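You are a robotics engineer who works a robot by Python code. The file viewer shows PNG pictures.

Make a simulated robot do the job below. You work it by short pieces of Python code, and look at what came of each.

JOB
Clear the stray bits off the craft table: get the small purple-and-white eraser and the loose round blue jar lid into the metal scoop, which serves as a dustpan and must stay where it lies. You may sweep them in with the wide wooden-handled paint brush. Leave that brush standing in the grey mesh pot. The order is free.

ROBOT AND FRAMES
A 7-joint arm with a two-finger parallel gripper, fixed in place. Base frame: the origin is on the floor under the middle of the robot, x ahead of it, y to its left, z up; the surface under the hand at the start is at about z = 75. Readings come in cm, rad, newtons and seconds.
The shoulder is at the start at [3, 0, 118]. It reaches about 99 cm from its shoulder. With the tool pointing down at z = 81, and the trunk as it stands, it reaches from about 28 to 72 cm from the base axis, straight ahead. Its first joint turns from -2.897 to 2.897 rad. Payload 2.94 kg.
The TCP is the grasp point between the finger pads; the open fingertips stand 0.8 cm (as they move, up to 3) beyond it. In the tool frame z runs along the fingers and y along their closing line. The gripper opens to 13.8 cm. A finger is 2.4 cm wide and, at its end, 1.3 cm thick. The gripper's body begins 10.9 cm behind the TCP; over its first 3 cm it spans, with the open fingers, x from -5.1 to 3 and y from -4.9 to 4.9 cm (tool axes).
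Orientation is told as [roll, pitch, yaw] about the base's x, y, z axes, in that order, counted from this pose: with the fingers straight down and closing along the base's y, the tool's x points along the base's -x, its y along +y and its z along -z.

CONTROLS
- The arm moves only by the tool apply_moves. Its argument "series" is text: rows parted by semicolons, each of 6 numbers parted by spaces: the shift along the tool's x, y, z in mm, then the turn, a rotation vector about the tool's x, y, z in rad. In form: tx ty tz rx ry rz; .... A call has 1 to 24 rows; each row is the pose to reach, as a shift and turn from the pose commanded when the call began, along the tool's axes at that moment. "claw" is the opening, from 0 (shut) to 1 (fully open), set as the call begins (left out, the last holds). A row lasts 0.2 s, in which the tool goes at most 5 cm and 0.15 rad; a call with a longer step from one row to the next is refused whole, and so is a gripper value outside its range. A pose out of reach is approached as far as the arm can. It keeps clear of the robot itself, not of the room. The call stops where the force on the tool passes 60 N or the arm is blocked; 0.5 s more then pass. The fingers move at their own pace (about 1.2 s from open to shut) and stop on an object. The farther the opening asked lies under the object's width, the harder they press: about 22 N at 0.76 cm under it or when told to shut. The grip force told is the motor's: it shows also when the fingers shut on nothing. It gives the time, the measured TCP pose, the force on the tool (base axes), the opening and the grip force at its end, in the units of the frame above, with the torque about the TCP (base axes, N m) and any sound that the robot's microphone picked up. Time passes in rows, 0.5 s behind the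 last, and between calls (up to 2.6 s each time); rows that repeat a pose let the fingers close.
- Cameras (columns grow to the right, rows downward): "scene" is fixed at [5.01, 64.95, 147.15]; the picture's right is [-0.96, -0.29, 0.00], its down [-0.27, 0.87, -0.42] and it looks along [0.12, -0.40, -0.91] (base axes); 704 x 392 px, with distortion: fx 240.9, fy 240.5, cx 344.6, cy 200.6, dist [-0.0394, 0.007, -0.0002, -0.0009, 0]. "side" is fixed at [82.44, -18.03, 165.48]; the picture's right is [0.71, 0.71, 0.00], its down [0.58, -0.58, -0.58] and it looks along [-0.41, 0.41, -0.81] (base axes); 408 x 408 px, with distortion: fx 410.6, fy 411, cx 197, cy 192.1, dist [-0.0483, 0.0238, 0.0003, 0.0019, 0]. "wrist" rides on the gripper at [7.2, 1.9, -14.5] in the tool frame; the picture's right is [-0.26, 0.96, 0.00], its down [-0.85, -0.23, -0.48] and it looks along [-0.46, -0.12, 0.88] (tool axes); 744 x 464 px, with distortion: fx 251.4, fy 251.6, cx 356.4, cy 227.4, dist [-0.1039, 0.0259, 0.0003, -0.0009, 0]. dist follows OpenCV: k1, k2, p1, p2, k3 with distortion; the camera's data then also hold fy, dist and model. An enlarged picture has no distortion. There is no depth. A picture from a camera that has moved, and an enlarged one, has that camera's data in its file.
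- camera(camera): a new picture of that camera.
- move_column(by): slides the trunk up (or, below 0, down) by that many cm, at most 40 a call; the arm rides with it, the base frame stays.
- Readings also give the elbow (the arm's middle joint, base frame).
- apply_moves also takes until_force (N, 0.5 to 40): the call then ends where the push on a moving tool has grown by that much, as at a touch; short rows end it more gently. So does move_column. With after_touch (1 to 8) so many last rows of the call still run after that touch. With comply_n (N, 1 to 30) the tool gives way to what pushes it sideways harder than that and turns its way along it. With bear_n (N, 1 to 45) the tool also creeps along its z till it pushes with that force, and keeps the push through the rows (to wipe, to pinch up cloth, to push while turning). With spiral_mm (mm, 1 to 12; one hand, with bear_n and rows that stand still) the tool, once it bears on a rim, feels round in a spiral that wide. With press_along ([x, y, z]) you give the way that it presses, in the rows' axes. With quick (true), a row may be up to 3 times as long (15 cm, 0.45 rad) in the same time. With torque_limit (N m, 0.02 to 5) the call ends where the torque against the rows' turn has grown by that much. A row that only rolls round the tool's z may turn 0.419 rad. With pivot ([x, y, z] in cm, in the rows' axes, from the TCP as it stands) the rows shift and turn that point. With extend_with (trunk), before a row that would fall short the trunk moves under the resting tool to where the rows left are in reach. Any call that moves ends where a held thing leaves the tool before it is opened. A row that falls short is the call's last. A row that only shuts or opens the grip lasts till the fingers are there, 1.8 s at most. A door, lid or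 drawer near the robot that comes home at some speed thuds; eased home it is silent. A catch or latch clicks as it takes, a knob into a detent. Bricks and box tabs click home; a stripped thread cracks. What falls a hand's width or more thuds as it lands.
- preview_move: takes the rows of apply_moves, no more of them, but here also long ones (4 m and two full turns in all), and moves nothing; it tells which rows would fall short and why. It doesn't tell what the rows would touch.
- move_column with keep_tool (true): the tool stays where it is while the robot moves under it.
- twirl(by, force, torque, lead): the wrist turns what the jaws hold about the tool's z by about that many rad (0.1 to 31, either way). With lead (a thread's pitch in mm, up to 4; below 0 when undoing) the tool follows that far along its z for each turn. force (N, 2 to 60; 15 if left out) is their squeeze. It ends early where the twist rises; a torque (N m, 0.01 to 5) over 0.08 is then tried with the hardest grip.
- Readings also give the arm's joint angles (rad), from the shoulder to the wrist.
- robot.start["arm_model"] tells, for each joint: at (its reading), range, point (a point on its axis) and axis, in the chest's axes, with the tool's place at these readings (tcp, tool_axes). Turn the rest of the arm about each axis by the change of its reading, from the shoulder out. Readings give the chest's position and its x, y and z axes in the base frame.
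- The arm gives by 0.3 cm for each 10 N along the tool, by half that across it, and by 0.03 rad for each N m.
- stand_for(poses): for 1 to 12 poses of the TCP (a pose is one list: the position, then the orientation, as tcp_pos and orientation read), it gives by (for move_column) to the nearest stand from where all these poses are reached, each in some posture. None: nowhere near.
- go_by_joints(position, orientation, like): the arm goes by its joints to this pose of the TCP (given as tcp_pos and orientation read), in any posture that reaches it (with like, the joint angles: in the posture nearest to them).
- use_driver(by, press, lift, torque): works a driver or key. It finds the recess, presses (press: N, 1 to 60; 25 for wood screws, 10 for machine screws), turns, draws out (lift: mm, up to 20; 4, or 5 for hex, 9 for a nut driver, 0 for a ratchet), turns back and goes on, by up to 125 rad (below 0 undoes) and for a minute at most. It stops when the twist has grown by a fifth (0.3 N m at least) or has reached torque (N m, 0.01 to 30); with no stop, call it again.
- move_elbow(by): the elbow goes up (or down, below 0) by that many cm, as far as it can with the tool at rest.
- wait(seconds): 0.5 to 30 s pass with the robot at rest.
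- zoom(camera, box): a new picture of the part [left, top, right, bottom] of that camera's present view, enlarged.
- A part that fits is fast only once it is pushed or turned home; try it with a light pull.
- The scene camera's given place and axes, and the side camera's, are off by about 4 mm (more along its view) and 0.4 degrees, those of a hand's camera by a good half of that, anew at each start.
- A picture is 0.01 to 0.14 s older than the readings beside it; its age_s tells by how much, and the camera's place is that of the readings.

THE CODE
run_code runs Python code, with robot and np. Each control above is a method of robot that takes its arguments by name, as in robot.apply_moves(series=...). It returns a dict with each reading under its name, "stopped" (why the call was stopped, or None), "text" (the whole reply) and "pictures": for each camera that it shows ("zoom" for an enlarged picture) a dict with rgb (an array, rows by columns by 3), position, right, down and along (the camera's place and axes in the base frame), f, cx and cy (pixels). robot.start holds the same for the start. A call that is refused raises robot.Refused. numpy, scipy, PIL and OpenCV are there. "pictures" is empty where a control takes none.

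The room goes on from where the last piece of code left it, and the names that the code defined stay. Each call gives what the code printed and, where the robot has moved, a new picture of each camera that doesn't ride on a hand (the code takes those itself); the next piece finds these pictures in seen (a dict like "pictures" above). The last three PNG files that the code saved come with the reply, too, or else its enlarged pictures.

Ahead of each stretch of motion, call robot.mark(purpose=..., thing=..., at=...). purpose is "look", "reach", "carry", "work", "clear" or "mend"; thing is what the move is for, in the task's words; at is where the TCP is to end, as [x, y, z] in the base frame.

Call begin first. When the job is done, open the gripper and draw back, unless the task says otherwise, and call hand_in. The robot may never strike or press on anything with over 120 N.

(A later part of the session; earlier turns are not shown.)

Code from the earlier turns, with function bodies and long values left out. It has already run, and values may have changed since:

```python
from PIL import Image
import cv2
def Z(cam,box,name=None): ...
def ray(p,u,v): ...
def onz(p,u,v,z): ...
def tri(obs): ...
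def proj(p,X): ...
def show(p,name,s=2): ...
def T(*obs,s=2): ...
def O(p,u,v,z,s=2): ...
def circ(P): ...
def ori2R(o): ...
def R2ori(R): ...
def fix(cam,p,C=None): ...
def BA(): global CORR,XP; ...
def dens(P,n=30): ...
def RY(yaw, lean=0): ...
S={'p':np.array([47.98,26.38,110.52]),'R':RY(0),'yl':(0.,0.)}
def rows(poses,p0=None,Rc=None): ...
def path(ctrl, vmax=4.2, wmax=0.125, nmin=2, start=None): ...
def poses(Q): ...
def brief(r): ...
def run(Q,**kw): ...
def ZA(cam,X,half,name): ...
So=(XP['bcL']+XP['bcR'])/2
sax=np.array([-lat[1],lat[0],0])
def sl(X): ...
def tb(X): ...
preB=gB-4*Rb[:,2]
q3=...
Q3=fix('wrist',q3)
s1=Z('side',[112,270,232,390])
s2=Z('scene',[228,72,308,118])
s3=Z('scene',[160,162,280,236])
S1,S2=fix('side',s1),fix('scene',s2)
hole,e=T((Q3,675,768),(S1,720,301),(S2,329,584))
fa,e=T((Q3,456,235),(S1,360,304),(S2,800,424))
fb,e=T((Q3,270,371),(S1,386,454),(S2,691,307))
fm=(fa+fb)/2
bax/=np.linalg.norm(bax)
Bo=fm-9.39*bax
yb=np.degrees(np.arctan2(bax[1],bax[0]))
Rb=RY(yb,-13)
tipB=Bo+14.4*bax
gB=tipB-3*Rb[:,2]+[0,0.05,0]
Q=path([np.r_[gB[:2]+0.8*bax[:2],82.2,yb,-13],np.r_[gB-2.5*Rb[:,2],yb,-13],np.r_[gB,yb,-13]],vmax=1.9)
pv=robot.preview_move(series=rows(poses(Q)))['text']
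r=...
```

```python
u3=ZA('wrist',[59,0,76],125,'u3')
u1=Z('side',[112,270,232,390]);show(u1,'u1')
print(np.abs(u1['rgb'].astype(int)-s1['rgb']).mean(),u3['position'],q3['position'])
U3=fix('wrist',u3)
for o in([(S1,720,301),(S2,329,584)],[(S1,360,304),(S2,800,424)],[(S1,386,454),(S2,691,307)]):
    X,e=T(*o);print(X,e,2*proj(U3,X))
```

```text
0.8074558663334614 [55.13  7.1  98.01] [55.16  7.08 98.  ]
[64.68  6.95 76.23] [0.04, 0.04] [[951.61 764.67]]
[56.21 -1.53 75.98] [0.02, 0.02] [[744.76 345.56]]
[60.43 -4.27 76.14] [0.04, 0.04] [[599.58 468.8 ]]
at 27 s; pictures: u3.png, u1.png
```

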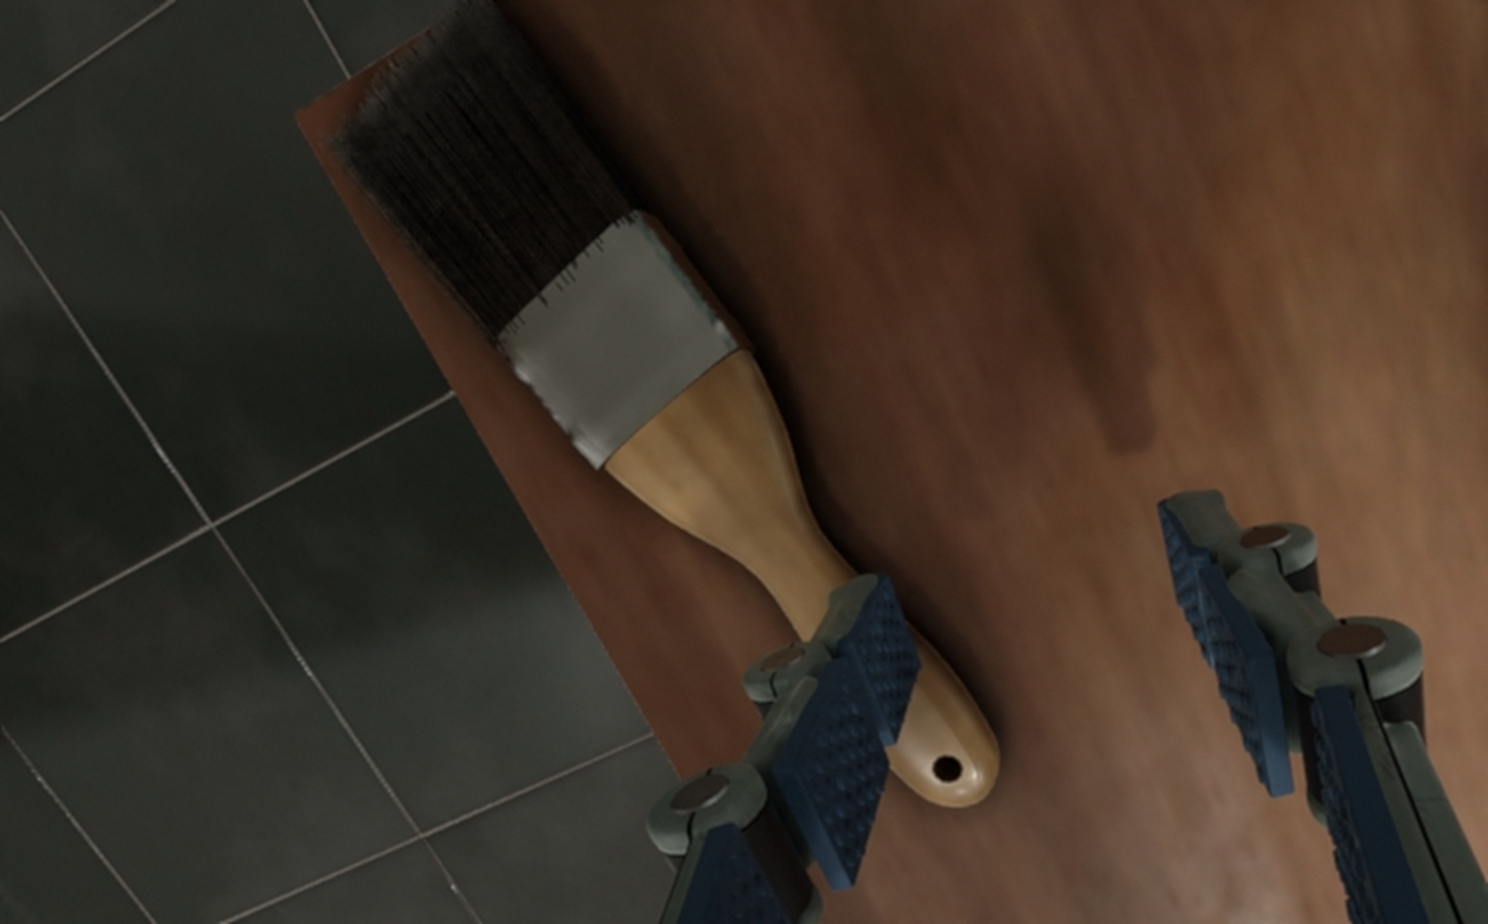

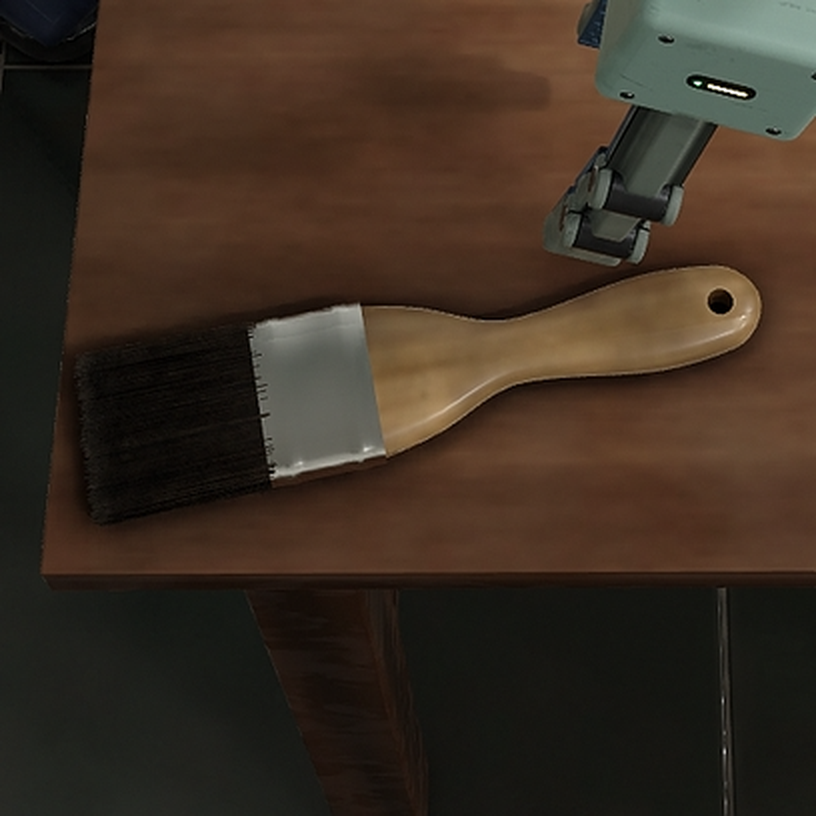

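```python
hole,e=T((U3,947,769),(S1,720,301),(S2,329,584));print(hole,e)
fa,e=T((U3,742,348),(S1,360,304),(S2,800,424));print(fa,e)
fb,e=T((U3,598,470),(S1,386,454),(S2,691,307));print(fb,e)
fm=(fa+fb)/2;bax=hole-fm;bax[2]=0;bax/=np.linalg.norm(bax);bl=np.array([-bax[1],bax[0],0]);Bo=fm-9.39*bax
yb=np.degrees(np.arctan2(bax[1],bax[0]));print(yb,Bo)
Rb=RY(yb,-13)
tipB=Bo+14.4*bax;tipB[2]=75.36;gB=tipB-3*Rb[:,2]+[0,0.03,0]
Q=path([np.r_[gB[:2]+0.8*bax[:2],82.2,yb,-13],np.r_[gB-2.5*Rb[:,2],yb,-13],np.r_[gB,yb,-13]],vmax=1.9);print(Q)
robot.mark(purpose='reach',thing='wide wooden-handled paint brush',at=gB.round(1).tolist())
r=run(Q)
t3=ZA('wrist',tipB,105,'t3')
t2=ZA('scene',tipB,30,'t2')
```

```text
[64.73  6.9  76.26] [0.1, 0.07, 0.07]
[56.24 -1.55 75.99] [0.05, 0.03, 0.04]
[60.44 -4.28 76.15] [0.03, 0.04, 0.04]
56.9461358212389 [ 53.22 -10.79  76.07]
[[ 59.57   7.17  82.18  38.15 -13.  ]
 [ 60.12   6.06  82.16  42.64 -13.  ]
 [ 60.93   4.4   82.08  49.35 -13.  ]
 [ 61.71   2.75  81.76  55.87 -13.  ]
 [ 61.66   2.22  80.09  56.95 -13.  ]
 [ 61.52   1.99  78.89  56.95 -13.  ]
 [ 61.44   1.88  78.28  56.95 -13.  ]]
{'stopped': None, 'time': 28.9, 'tcp_pos': [61.35, 1.66, 78.27], 'orientation': [0.004, 0.229, 0.993], 'ft_force': [0.0, 0.8, -0.8], 'ft_torque': [0.01, -0.01, -0.02], 'grip_width': 5.87, 'finger_force': 0.0, 'joint angles': [-0.108, 1.223, 0.005, 1.129, -0.22, 0.951, -0.738], 'chest position': [-0.03, 0.07, 117.88]}
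cmd [61.44  1.88 78.28] [0.0, 0.227, 0.994] err [-0.09 -0.22 -0.01]
at 29 s; pictures: scene, side, t3.png, t2.png
```

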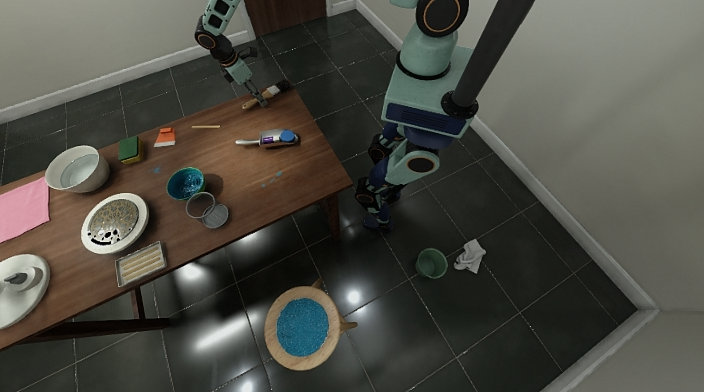

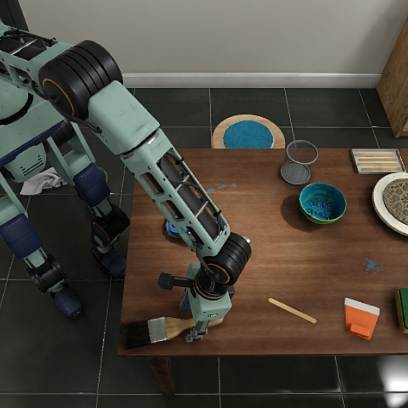

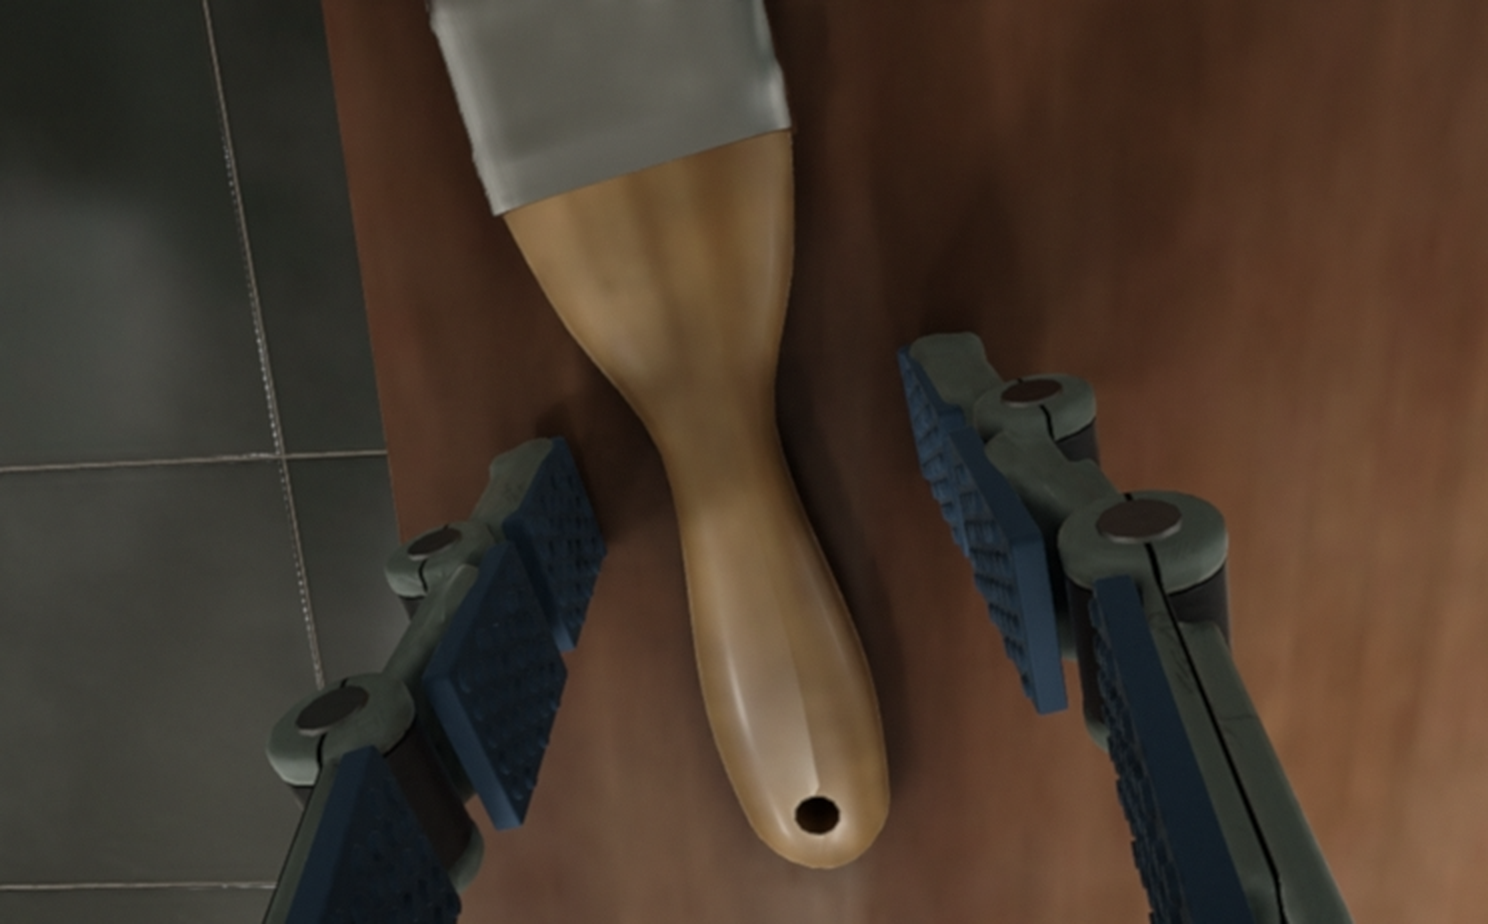

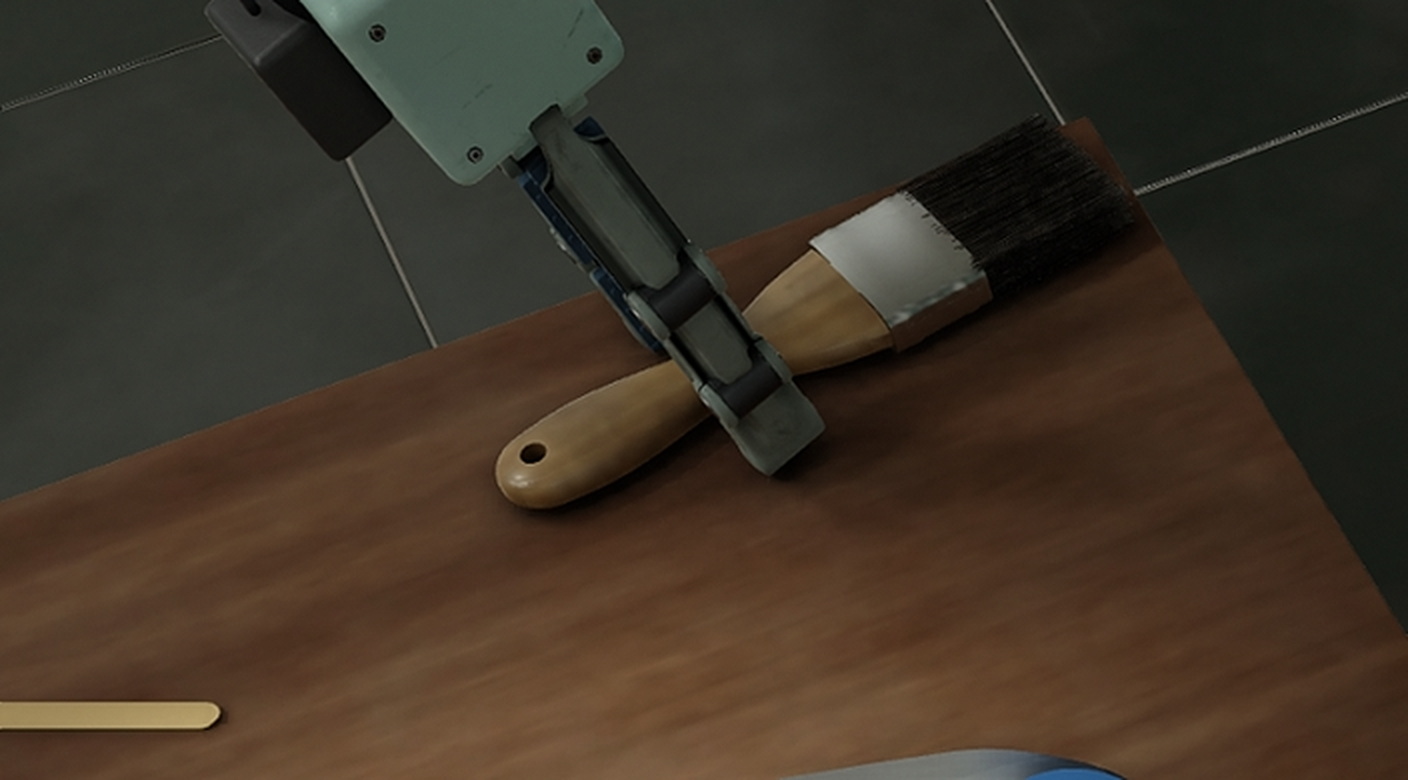

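```python
r=robot.apply_moves(series='0 0 0 0 0 0',claw=0.0);brief(r)
v0=robot.camera(camera='wrist')['pictures']['wrist'];show(v0,'v0')
v2=ZA('scene',tipB,30,'v2')
pm=np.array(r['tcp_pos']);Rm=ori2R(r['orientation'])
bt=Bo.copy();bt[2]=75.63
bt_t=Rm.T@(bt-pm);ax_t=Rm.T@bax;print('bristle tip in tool',bt_t,'axis',ax_t)
pot=np.array([52.35,51.68,0]);yp=46.;u=np.array([np.cos(np.radians(yp)),np.sin(np.radians(yp)),0])
LP=58.
Rp=RY(yp,LP);axw=Rp@ax_t;print('lean',np.degrees(np.arccos(axw[2])))
tipF=pot+1.55*u+[0,0,75.7];gP=tipF-Rp@bt_t
preP=gP+12.0*axw;print(gP,preP)
Q=path([np.r_[gB+[0,0,6],yb,-13],np.r_[gB+[-3,5,16],yb-2,-2],np.r_[preP+[0,-1.5,6.5],yp,LP-4],np.r_[preP,yp,LP]],vmax=3.4,wmax=0.11)
for q in Q: print(q,q[:3]+RY(q[3],q[4])@bt_t)
print(len(Q),robot.preview_move(series=rows(poses(list(Q)+[np.r_[gP,yp,LP]])))['text'])
```

```text
{'stopped': None, 'time': 29.6, 'tcp_pos': [61.37, 1.67, 78.26], 'orientation': [0.004, 0.229, 0.993], 'ft_force': [0.3, 0.8, -0.5], 'ft_torque': [0.03, 0.02, 0.01], 'grip_width': 2.49, 'finger_force': 21.5, 'joint angles': [-0.108, 1.223, 0.005, 1.131, -0.22, 0.949, -0.738], 'chest position': [-0.02, 0.07, 117.88]}
bristle tip in tool [13.9  -0.    5.94] axis [-0.97  0.   -0.23]
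lean 18.879841262055276
[55.04 54.47 90.64] [ 57.73  57.28 101.99]
[ 61.43   1.9   79.38  56.94 -12.95] [ 53.31 -10.57  76.71]
[ 61.32   2.07  81.57  56.87 -12.57] [ 53.2  -10.37  78.79]
[ 60.96   2.69  84.78  56.62 -11.22] [52.82 -9.67 81.66]
[60.34  3.72 87.84 56.21 -8.95] [52.19 -8.46 84.14]
[59.58  5.35 90.57 55.64 -5.76] [51.44 -6.56 86.06]
[59.13  7.95 92.53 55.01 -2.04] [51.04 -3.6  87.09]
[58.84 10.84 94.1  54.39  1.71] [50.86 -0.31 87.74]
[58.63 13.84 95.45 53.78  5.44] [50.79  3.12 88.22]
[58.47 16.89 96.67 53.18  9.14] [50.82  6.66 88.59]
[58.35 19.99 97.8  52.59 12.83] [50.92 10.27 88.92]
[58.25 23.1  98.85 52.   16.49] [51.09 13.93 89.21]
[58.18 26.24 99.86 51.41 20.14] [51.31 17.64 89.49]
[ 58.11  29.39 100.82  50.83  23.78] [51.59 21.39 89.78]
[ 58.07  32.56 101.74  50.25  27.41] [51.92 25.17 90.07]
[ 58.02  35.74 102.61  49.67  31.07] [52.3  29.   90.34]
[ 57.97  38.93 103.4   49.09  34.77] [52.71 32.86 90.59]
[ 57.93  42.15 104.1   48.51  38.54] [53.18 36.78 90.79]
[ 57.88  45.4  104.66  47.93  42.38] [53.68 40.75 90.9 ]
[ 57.83  48.67 105.03  47.36  46.32] [54.24 44.77 90.87]
[ 57.79  51.97 105.05  46.79  50.4 ] [54.86 48.84 90.55]
[ 57.75  55.17 104.36  46.27  54.61] [55.53 52.85 89.59]
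[ 57.73  56.86 103.    46.03  57.14] [55.96 55.02 88.1 ]
[ 57.73  57.28 101.99  46.    58.  ] [56.11 55.6  87.05]
23 every row is in reach
at 30 s; pictures: scene, side, v0.png, v2.png
```

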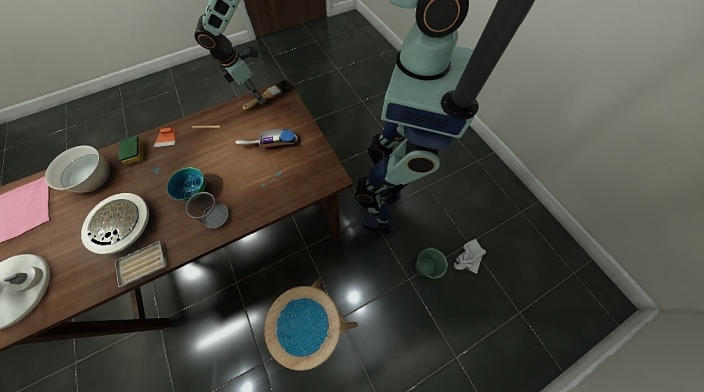

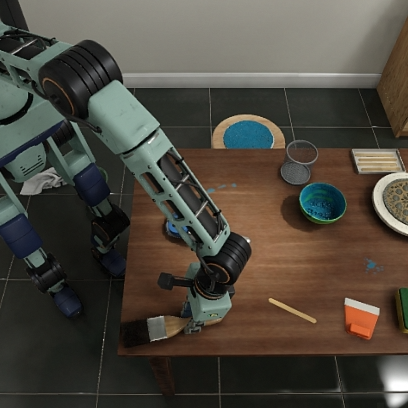

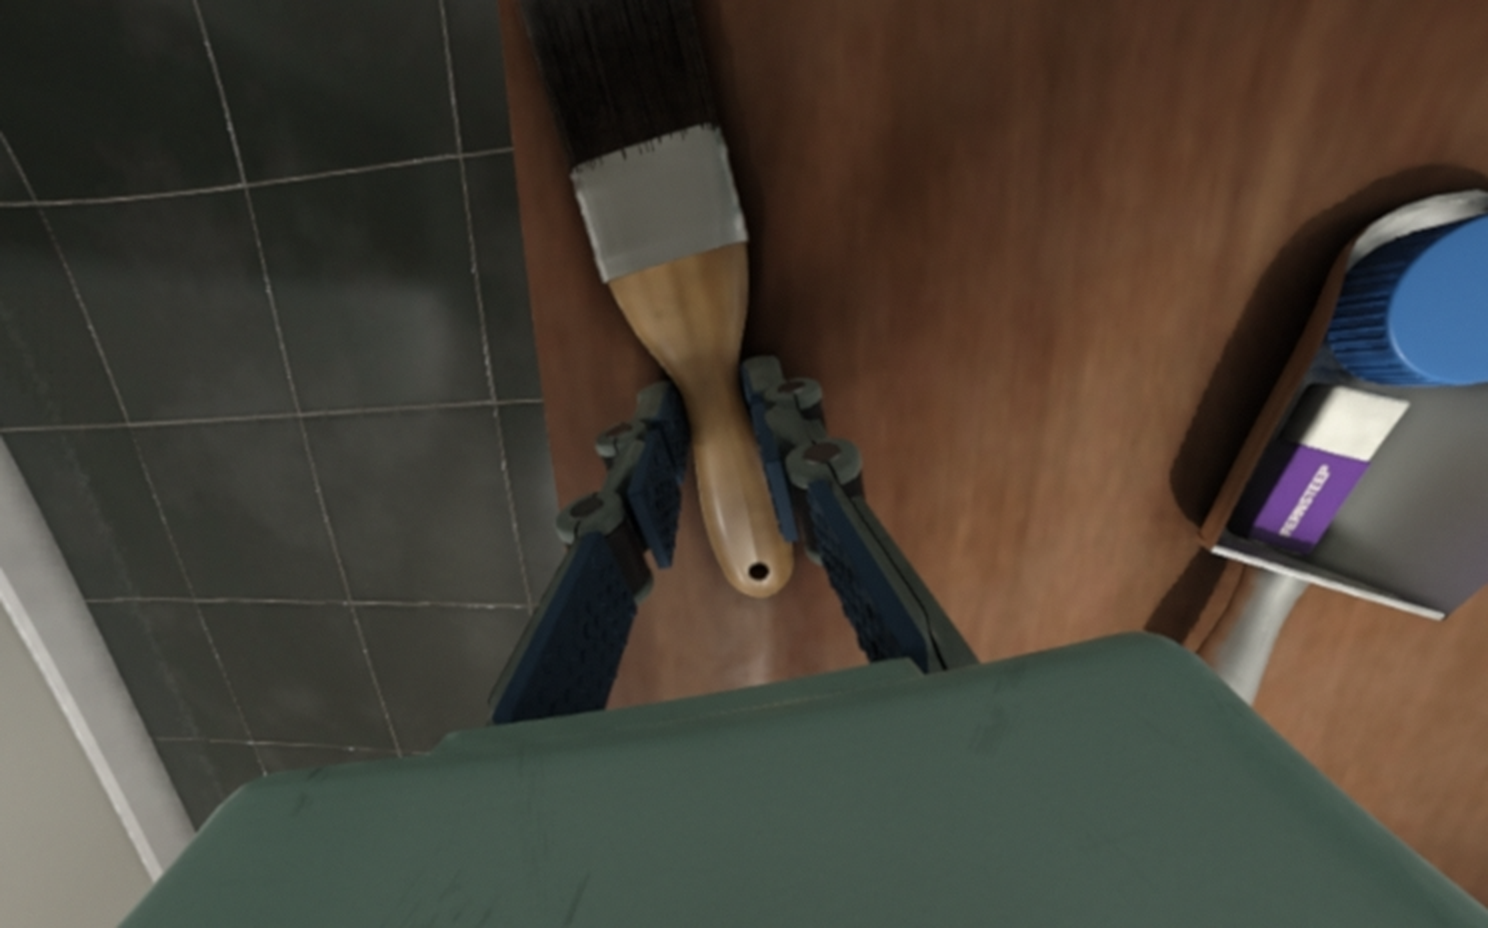

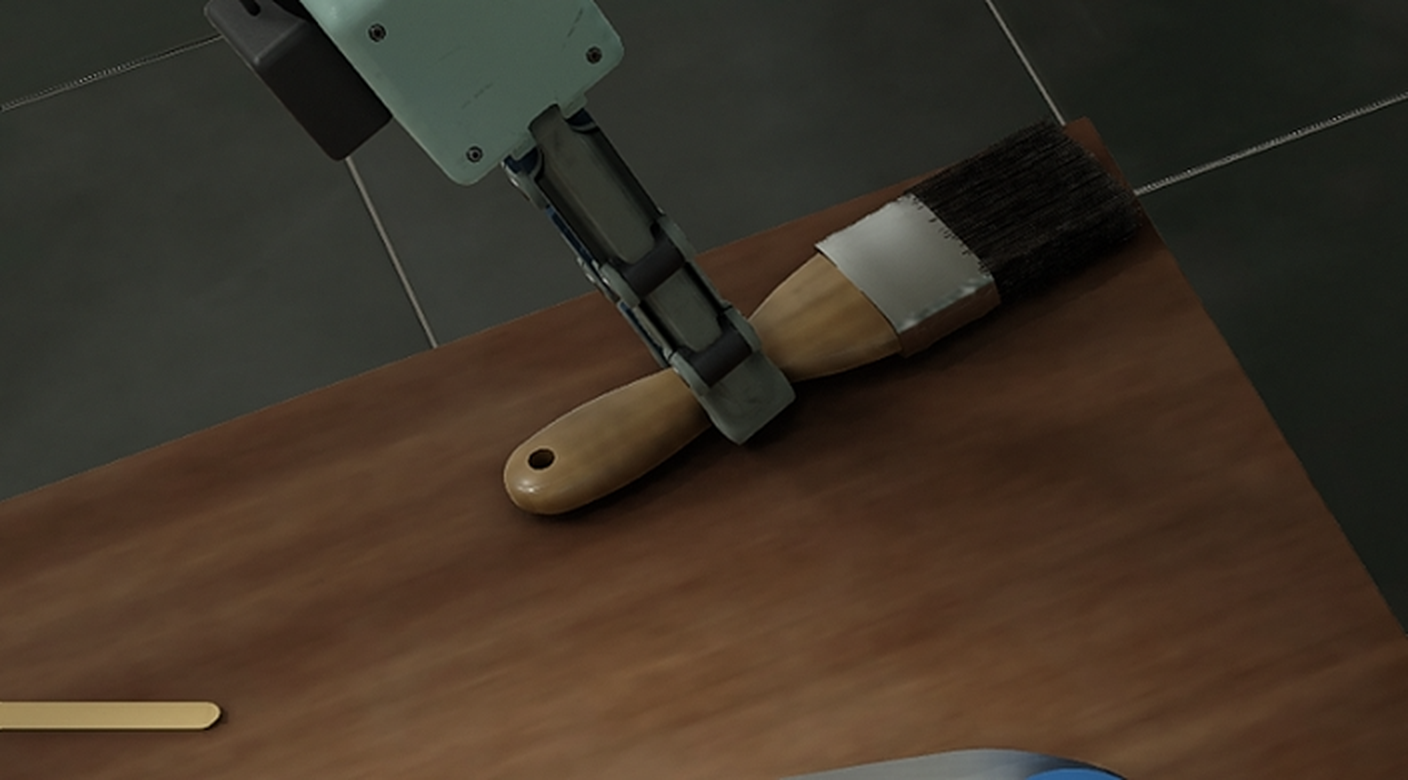

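```python
bt_t=bt_t-0.2*ax_t
tipP=pot+0.6*u+[0,0,87.3];preP=tipP-Rp@bt_t
tipF=pot-1.55*u+[0,0,75.7];gP=tipF-Rp@bt_t
Q=path([np.r_[gB+[0,0,6],yb,-13],np.r_[gB+[-3,5,15],yb-2,-2],np.r_[preP+[0,-1.5,5.5],yp,LP-3],np.r_[preP,yp,LP]],vmax=3.4,wmax=0.11)
print(len(Q),np.array([q[:3]+RY(q[3],q[4])@bt_t for q in Q]))
print('handle top in side view',proj(seen['side'],tipP+22.5*axw+[0,0,3]))
pv=robot.preview_move(series=rows(poses(list(Q)+[np.r_[gP,yp,LP]])))['text'];print(pv)
if 'every row is in reach' in pv:
    robot.mark(purpose='carry',thing='wide wooden-handled paint brush',at=gP.round(1).tolist())
    r=run(Q)
    x0=robot.camera(camera='wrist')['pictures']['wrist'];show(x0,'x0')
    x1=ZA('side',pot+[2,2,93],80,'x1')
    x2=ZA('scene',pot+[2,2,94],48,'x2')
```

```text
22 [[ 53.2  -10.74  76.7 ]
 [ 53.09 -10.54  78.76]
 [ 52.7   -9.81  81.56]
 [ 52.01  -8.51  83.92]
 [ 51.22  -6.39  85.57]
 [ 50.71  -3.38  86.42]
 [ 50.37  -0.1   86.97]
 [ 50.14   3.33  87.38]
 [ 49.99   6.86  87.72]
 [ 49.92  10.45  88.03]
 [ 49.92  14.11  88.32]
 [ 49.98  17.81  88.61]
 [ 50.09  21.56  88.93]
 [ 50.26  25.35  89.25]
 [ 50.47  29.18  89.56]
 [ 50.73  33.06  89.84]
 [ 51.04  37.    90.07]
 [ 51.4   40.99  90.2 ]
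 [ 51.81  45.04  90.12]
 [ 52.29  49.1   89.5 ]
 [ 52.63  51.45  88.29]
 [ 52.77  52.11  87.3 ]]
handle top in side view [[368.75  65.79]]
every row is in reach
{'stopped': None, 'time': 34.5, 'tcp_pos': [54.38, 53.78, 102.39], 'orientation': [0.002, -1.006, 0.803], 'ft_force': [0.3, -0.6, -1.5], 'ft_torque': [0.0, -0.01, 0.03], 'grip_width': 2.49, 'finger_force': 22.1, 'joint angles': [-0.618, 0.759, 0.253, 1.728, 0.269, -0.354, -0.398], 'chest position': [0.1, -0.04, 118.08]}
cmd [ 54.43  53.83 102.43] [-0.0, -1.012, 0.803] err [-0.05 -0.05 -0.04]
at 34 s; pictures: scene, side, x0.png, x1.png, x2.png
```

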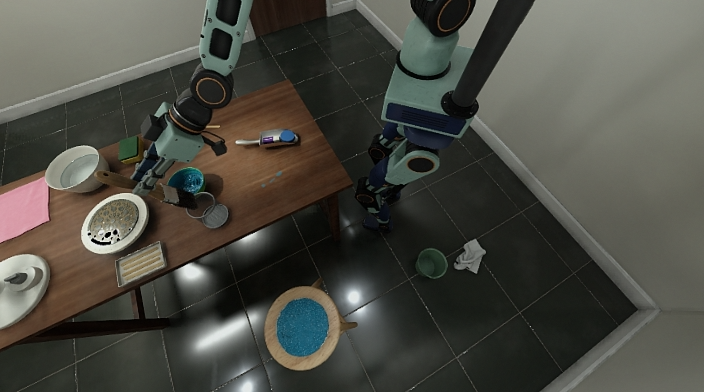

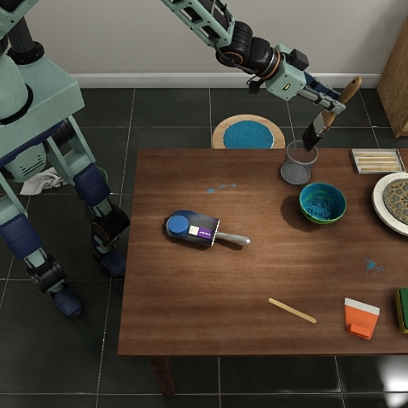

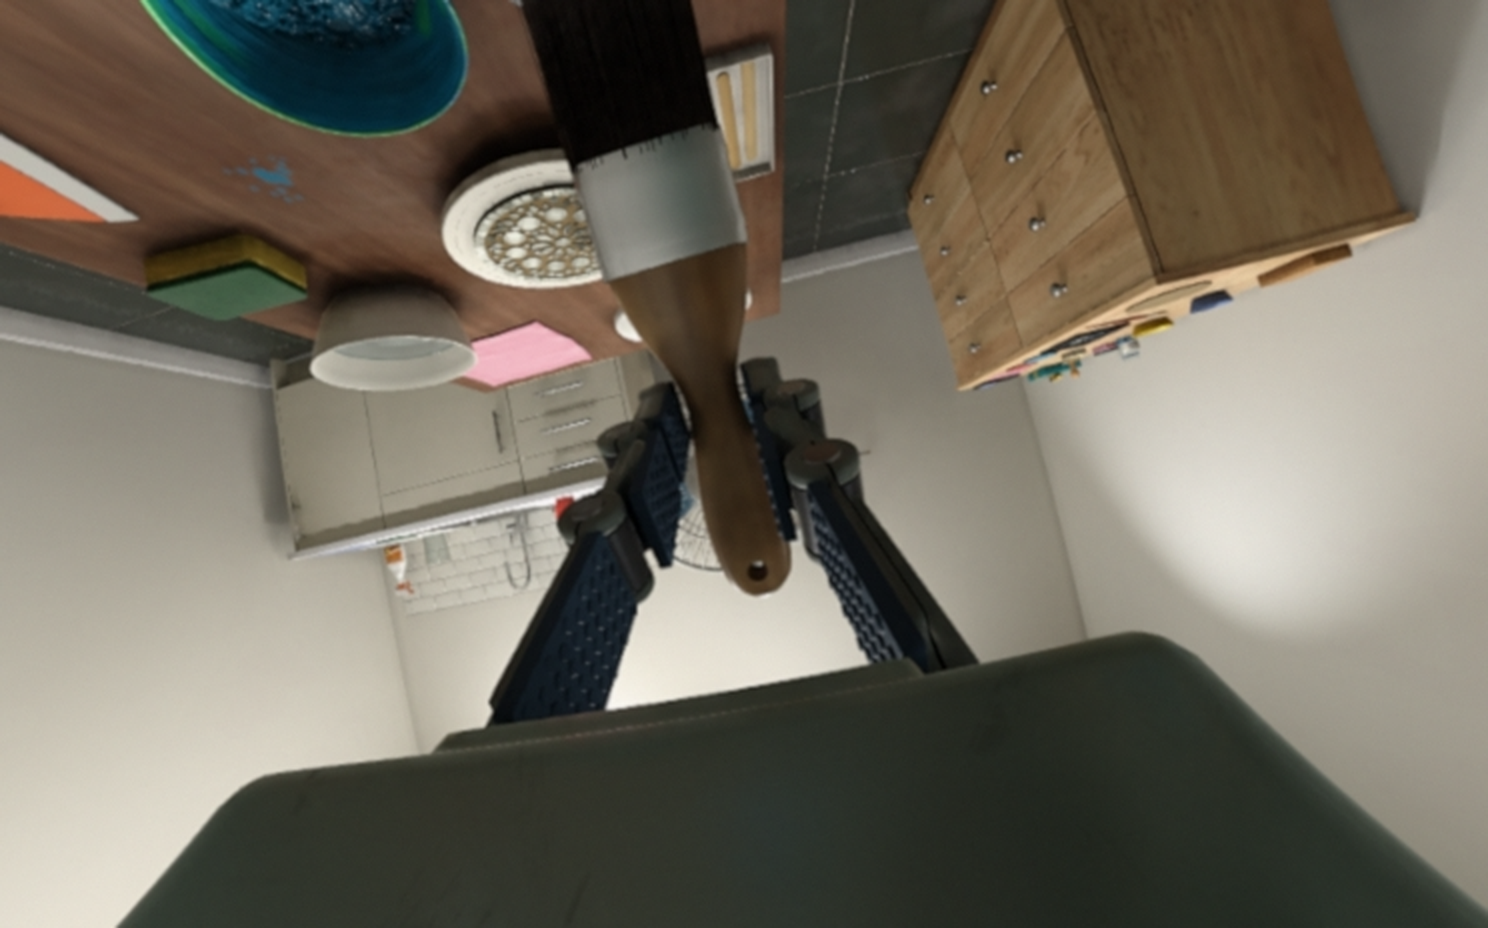

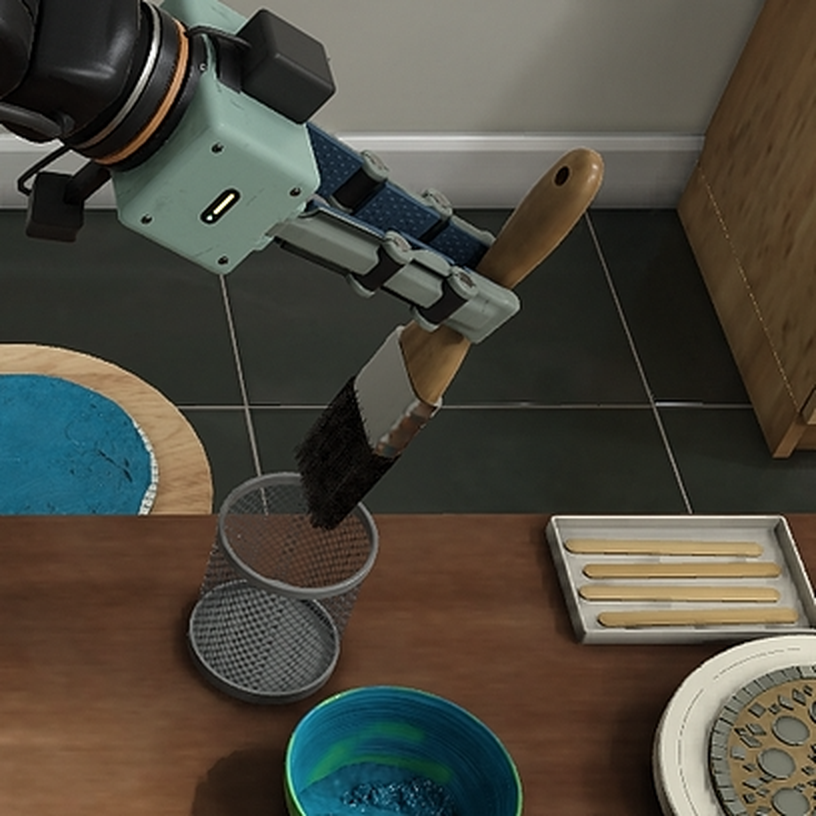

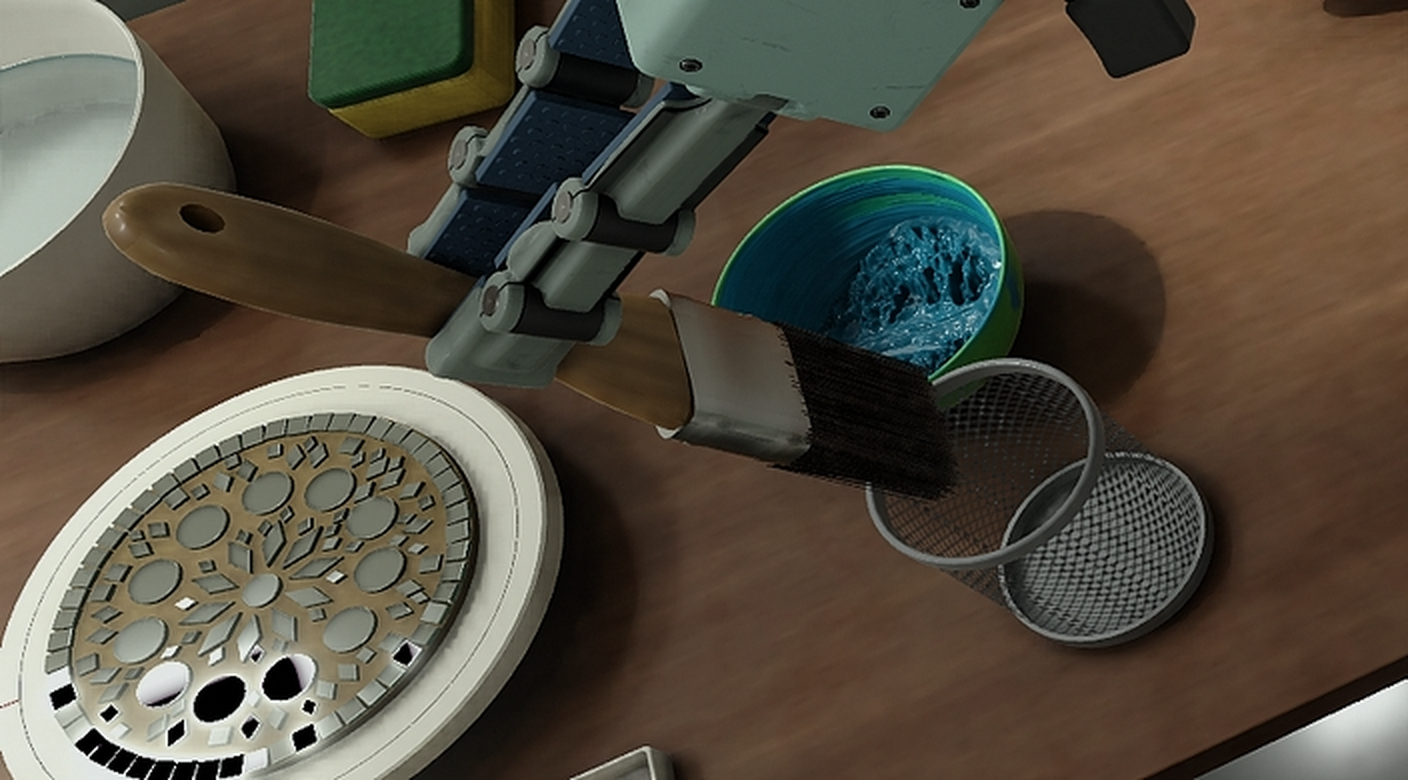

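```python
X1,X2=fix('side',x1),fix('scene',x2)
v_=np.array([-u[1],u[0],0])
def uv(X):return np.array([(X-pot)@u,(X-pot)@v_,X[2]])
pm=np.array(r['tcp_pos']);Rm=ori2R(r['orientation'])
def bp(t,w,n,pm,Rm):
    nt=np.cross(ax_t,[0,1,0]);nt=nt if nt[2]<0 else -nt
    return pm+Rm@(bt_t+t*ax_t+w*np.array([0,1,0])+n*nt)
X,e=T((X1,562,176),(X2,202,217));print('hole',uv(X),e,'model',uv(bp(21.06,0,.62,pm,Rm)))
X,e=T((X1,299,532),(X2,984,459));print('rim',uv(X),e)
def overlay(cam,c,half,name,pm,Rm):
    p=ZA(cam,c,half,name);P=fix(cam,p);im=np.array(Image.open(name+'.png'))
    a=np.linspace(0,2*np.pi,48)
    for z,rad in((84.65,3.95),(75.72,3.95)):
        for q in 2*proj(P,np.c_[pot[0]+rad*np.cos(a),pot[1]+rad*np.sin(a),z+0*a])+.5: cv2.circle(im,(int(q[0]),int(q[1])),2,(255,0,0),-1)
    for t,w in((0,2.55),(9.39,2.5)):
        q=2*proj(P,[bp(t,a*w,b*.65,pm,Rm) for a,b in((1,1),(1,-1),(-1,-1),(-1,1))])+.5
        cv2.polylines(im,[q.astype(np.int32)],True,(0,255,0),1)
    Image.fromarray(im).save(name+'.png');return p
y1=overlay('side',pot+[1,1,87],45,'y1',pm,Rm);y2=overlay('scene',pot+[1,1,87],30,'y2',pm,Rm)
```

```text
hole [  6.61   0.32 107.46] [0.01, 0.01] model [  6.79   0.04 107.37]
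rim [-0.03  0.02 84.62] [0.04, 0.04]
at 34 s; pictures: y1.png, y2.png
```

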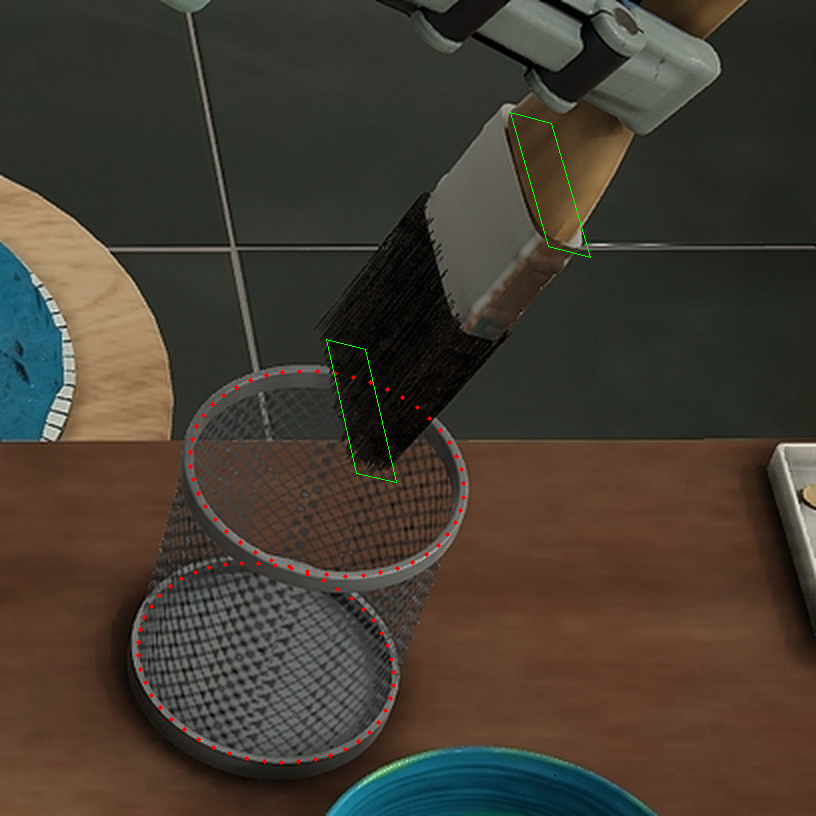

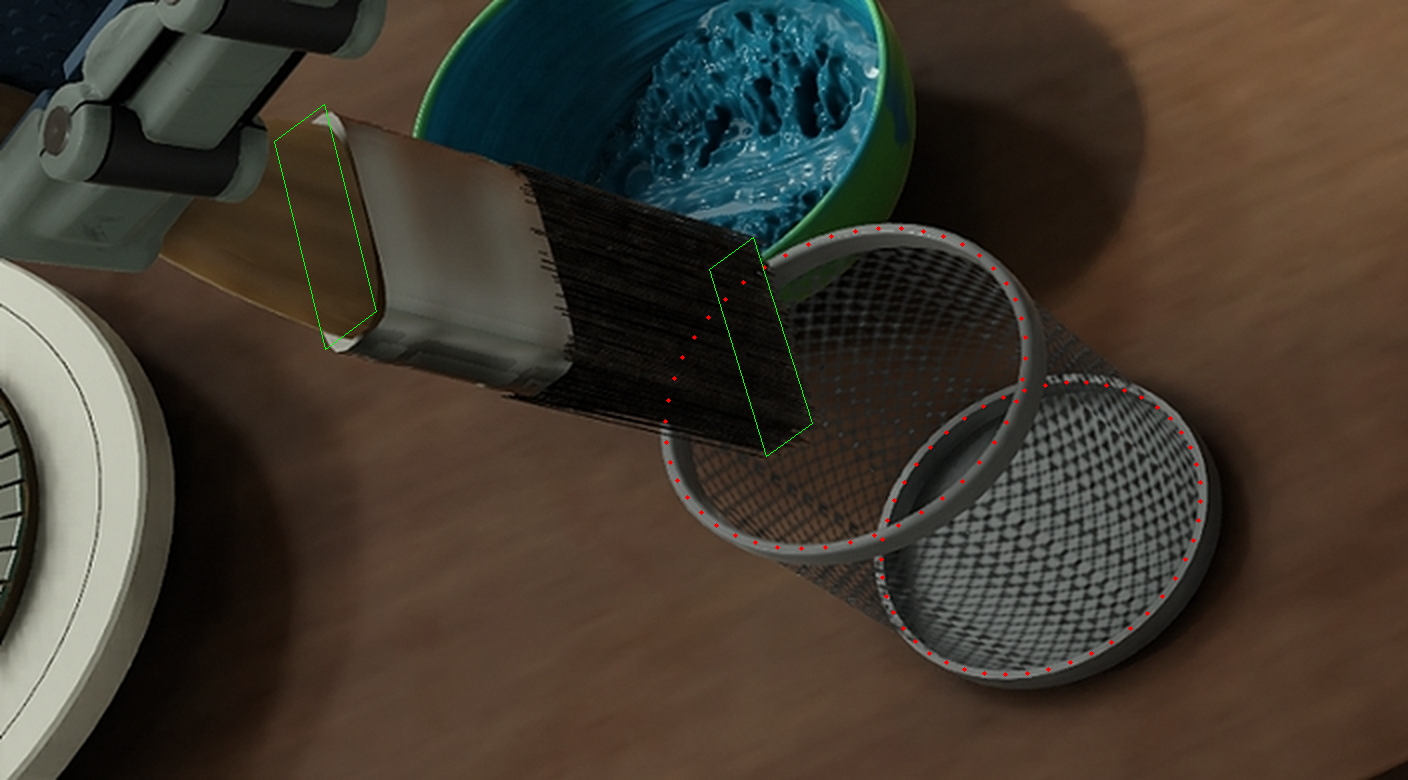

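```python
tipF=pot-1.25*u-0.27*v_+[0,0,75.8];gP=tipF-Rp@bt_t
p0=S['p'].copy()
fr=[0.04,0.12,0.22,0.32,0.42,0.52,0.62,0.72,0.8,0.87,0.92,0.95,0.975,1.0]
Q=np.array([np.r_[p0+f*(gP-p0),yp,LP] for f in fr]+[np.r_[gP-[0,0,d],yp,LP] for d in(0.2,0.4,0.6,0.8)])
robot.mark(purpose='carry',thing='wide wooden-handled paint brush',at=gP.round(1).tolist())
r=run(Q,until_force=1.8)
pm=np.array(r['tcp_pos']);Rm=ori2R(r['orientation']);print('tip',uv(bp(0,0,0,pm,Rm)))
y0=robot.camera(camera='wrist')['pictures']['wrist'];show(y0,'y0')
y1=overlay('side',pot+[1,1,85],45,'y1',pm,Rm);y2=overlay('scene',pot+[1,1,85],30,'y2',pm,Rm)
```

```text
{'stopped': "stopped in row 18: the force on the tool changed by as much as was asked; the commanded pose now lies on the row's line, as far along as the tool got", 'time': 40.6, 'tcp_pos': [53.31, 52.18, 90.58], 'orientation': [-0.005, -1.012, 0.812], 'ft_force': [0.5, -0.7, -0.2], 'ft_torque': [-0.03, 0.03, -0.01], 'grip_width': 2.49, 'finger_force': 21.6, 'joint angles': [-0.583, 1.002, 0.286, 1.733, 0.134, -0.593, -0.351], 'chest position': [0.1, -0.05, 118.08]}
cmd [53.34 52.32 90.13] [-0.0, -1.012, 0.803] err [-0.03 -0.14  0.45]
tip [-1.37 -0.4  75.45]
at 41 s; pictures: scene, side, y0.png, y1.png, y2.png
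```

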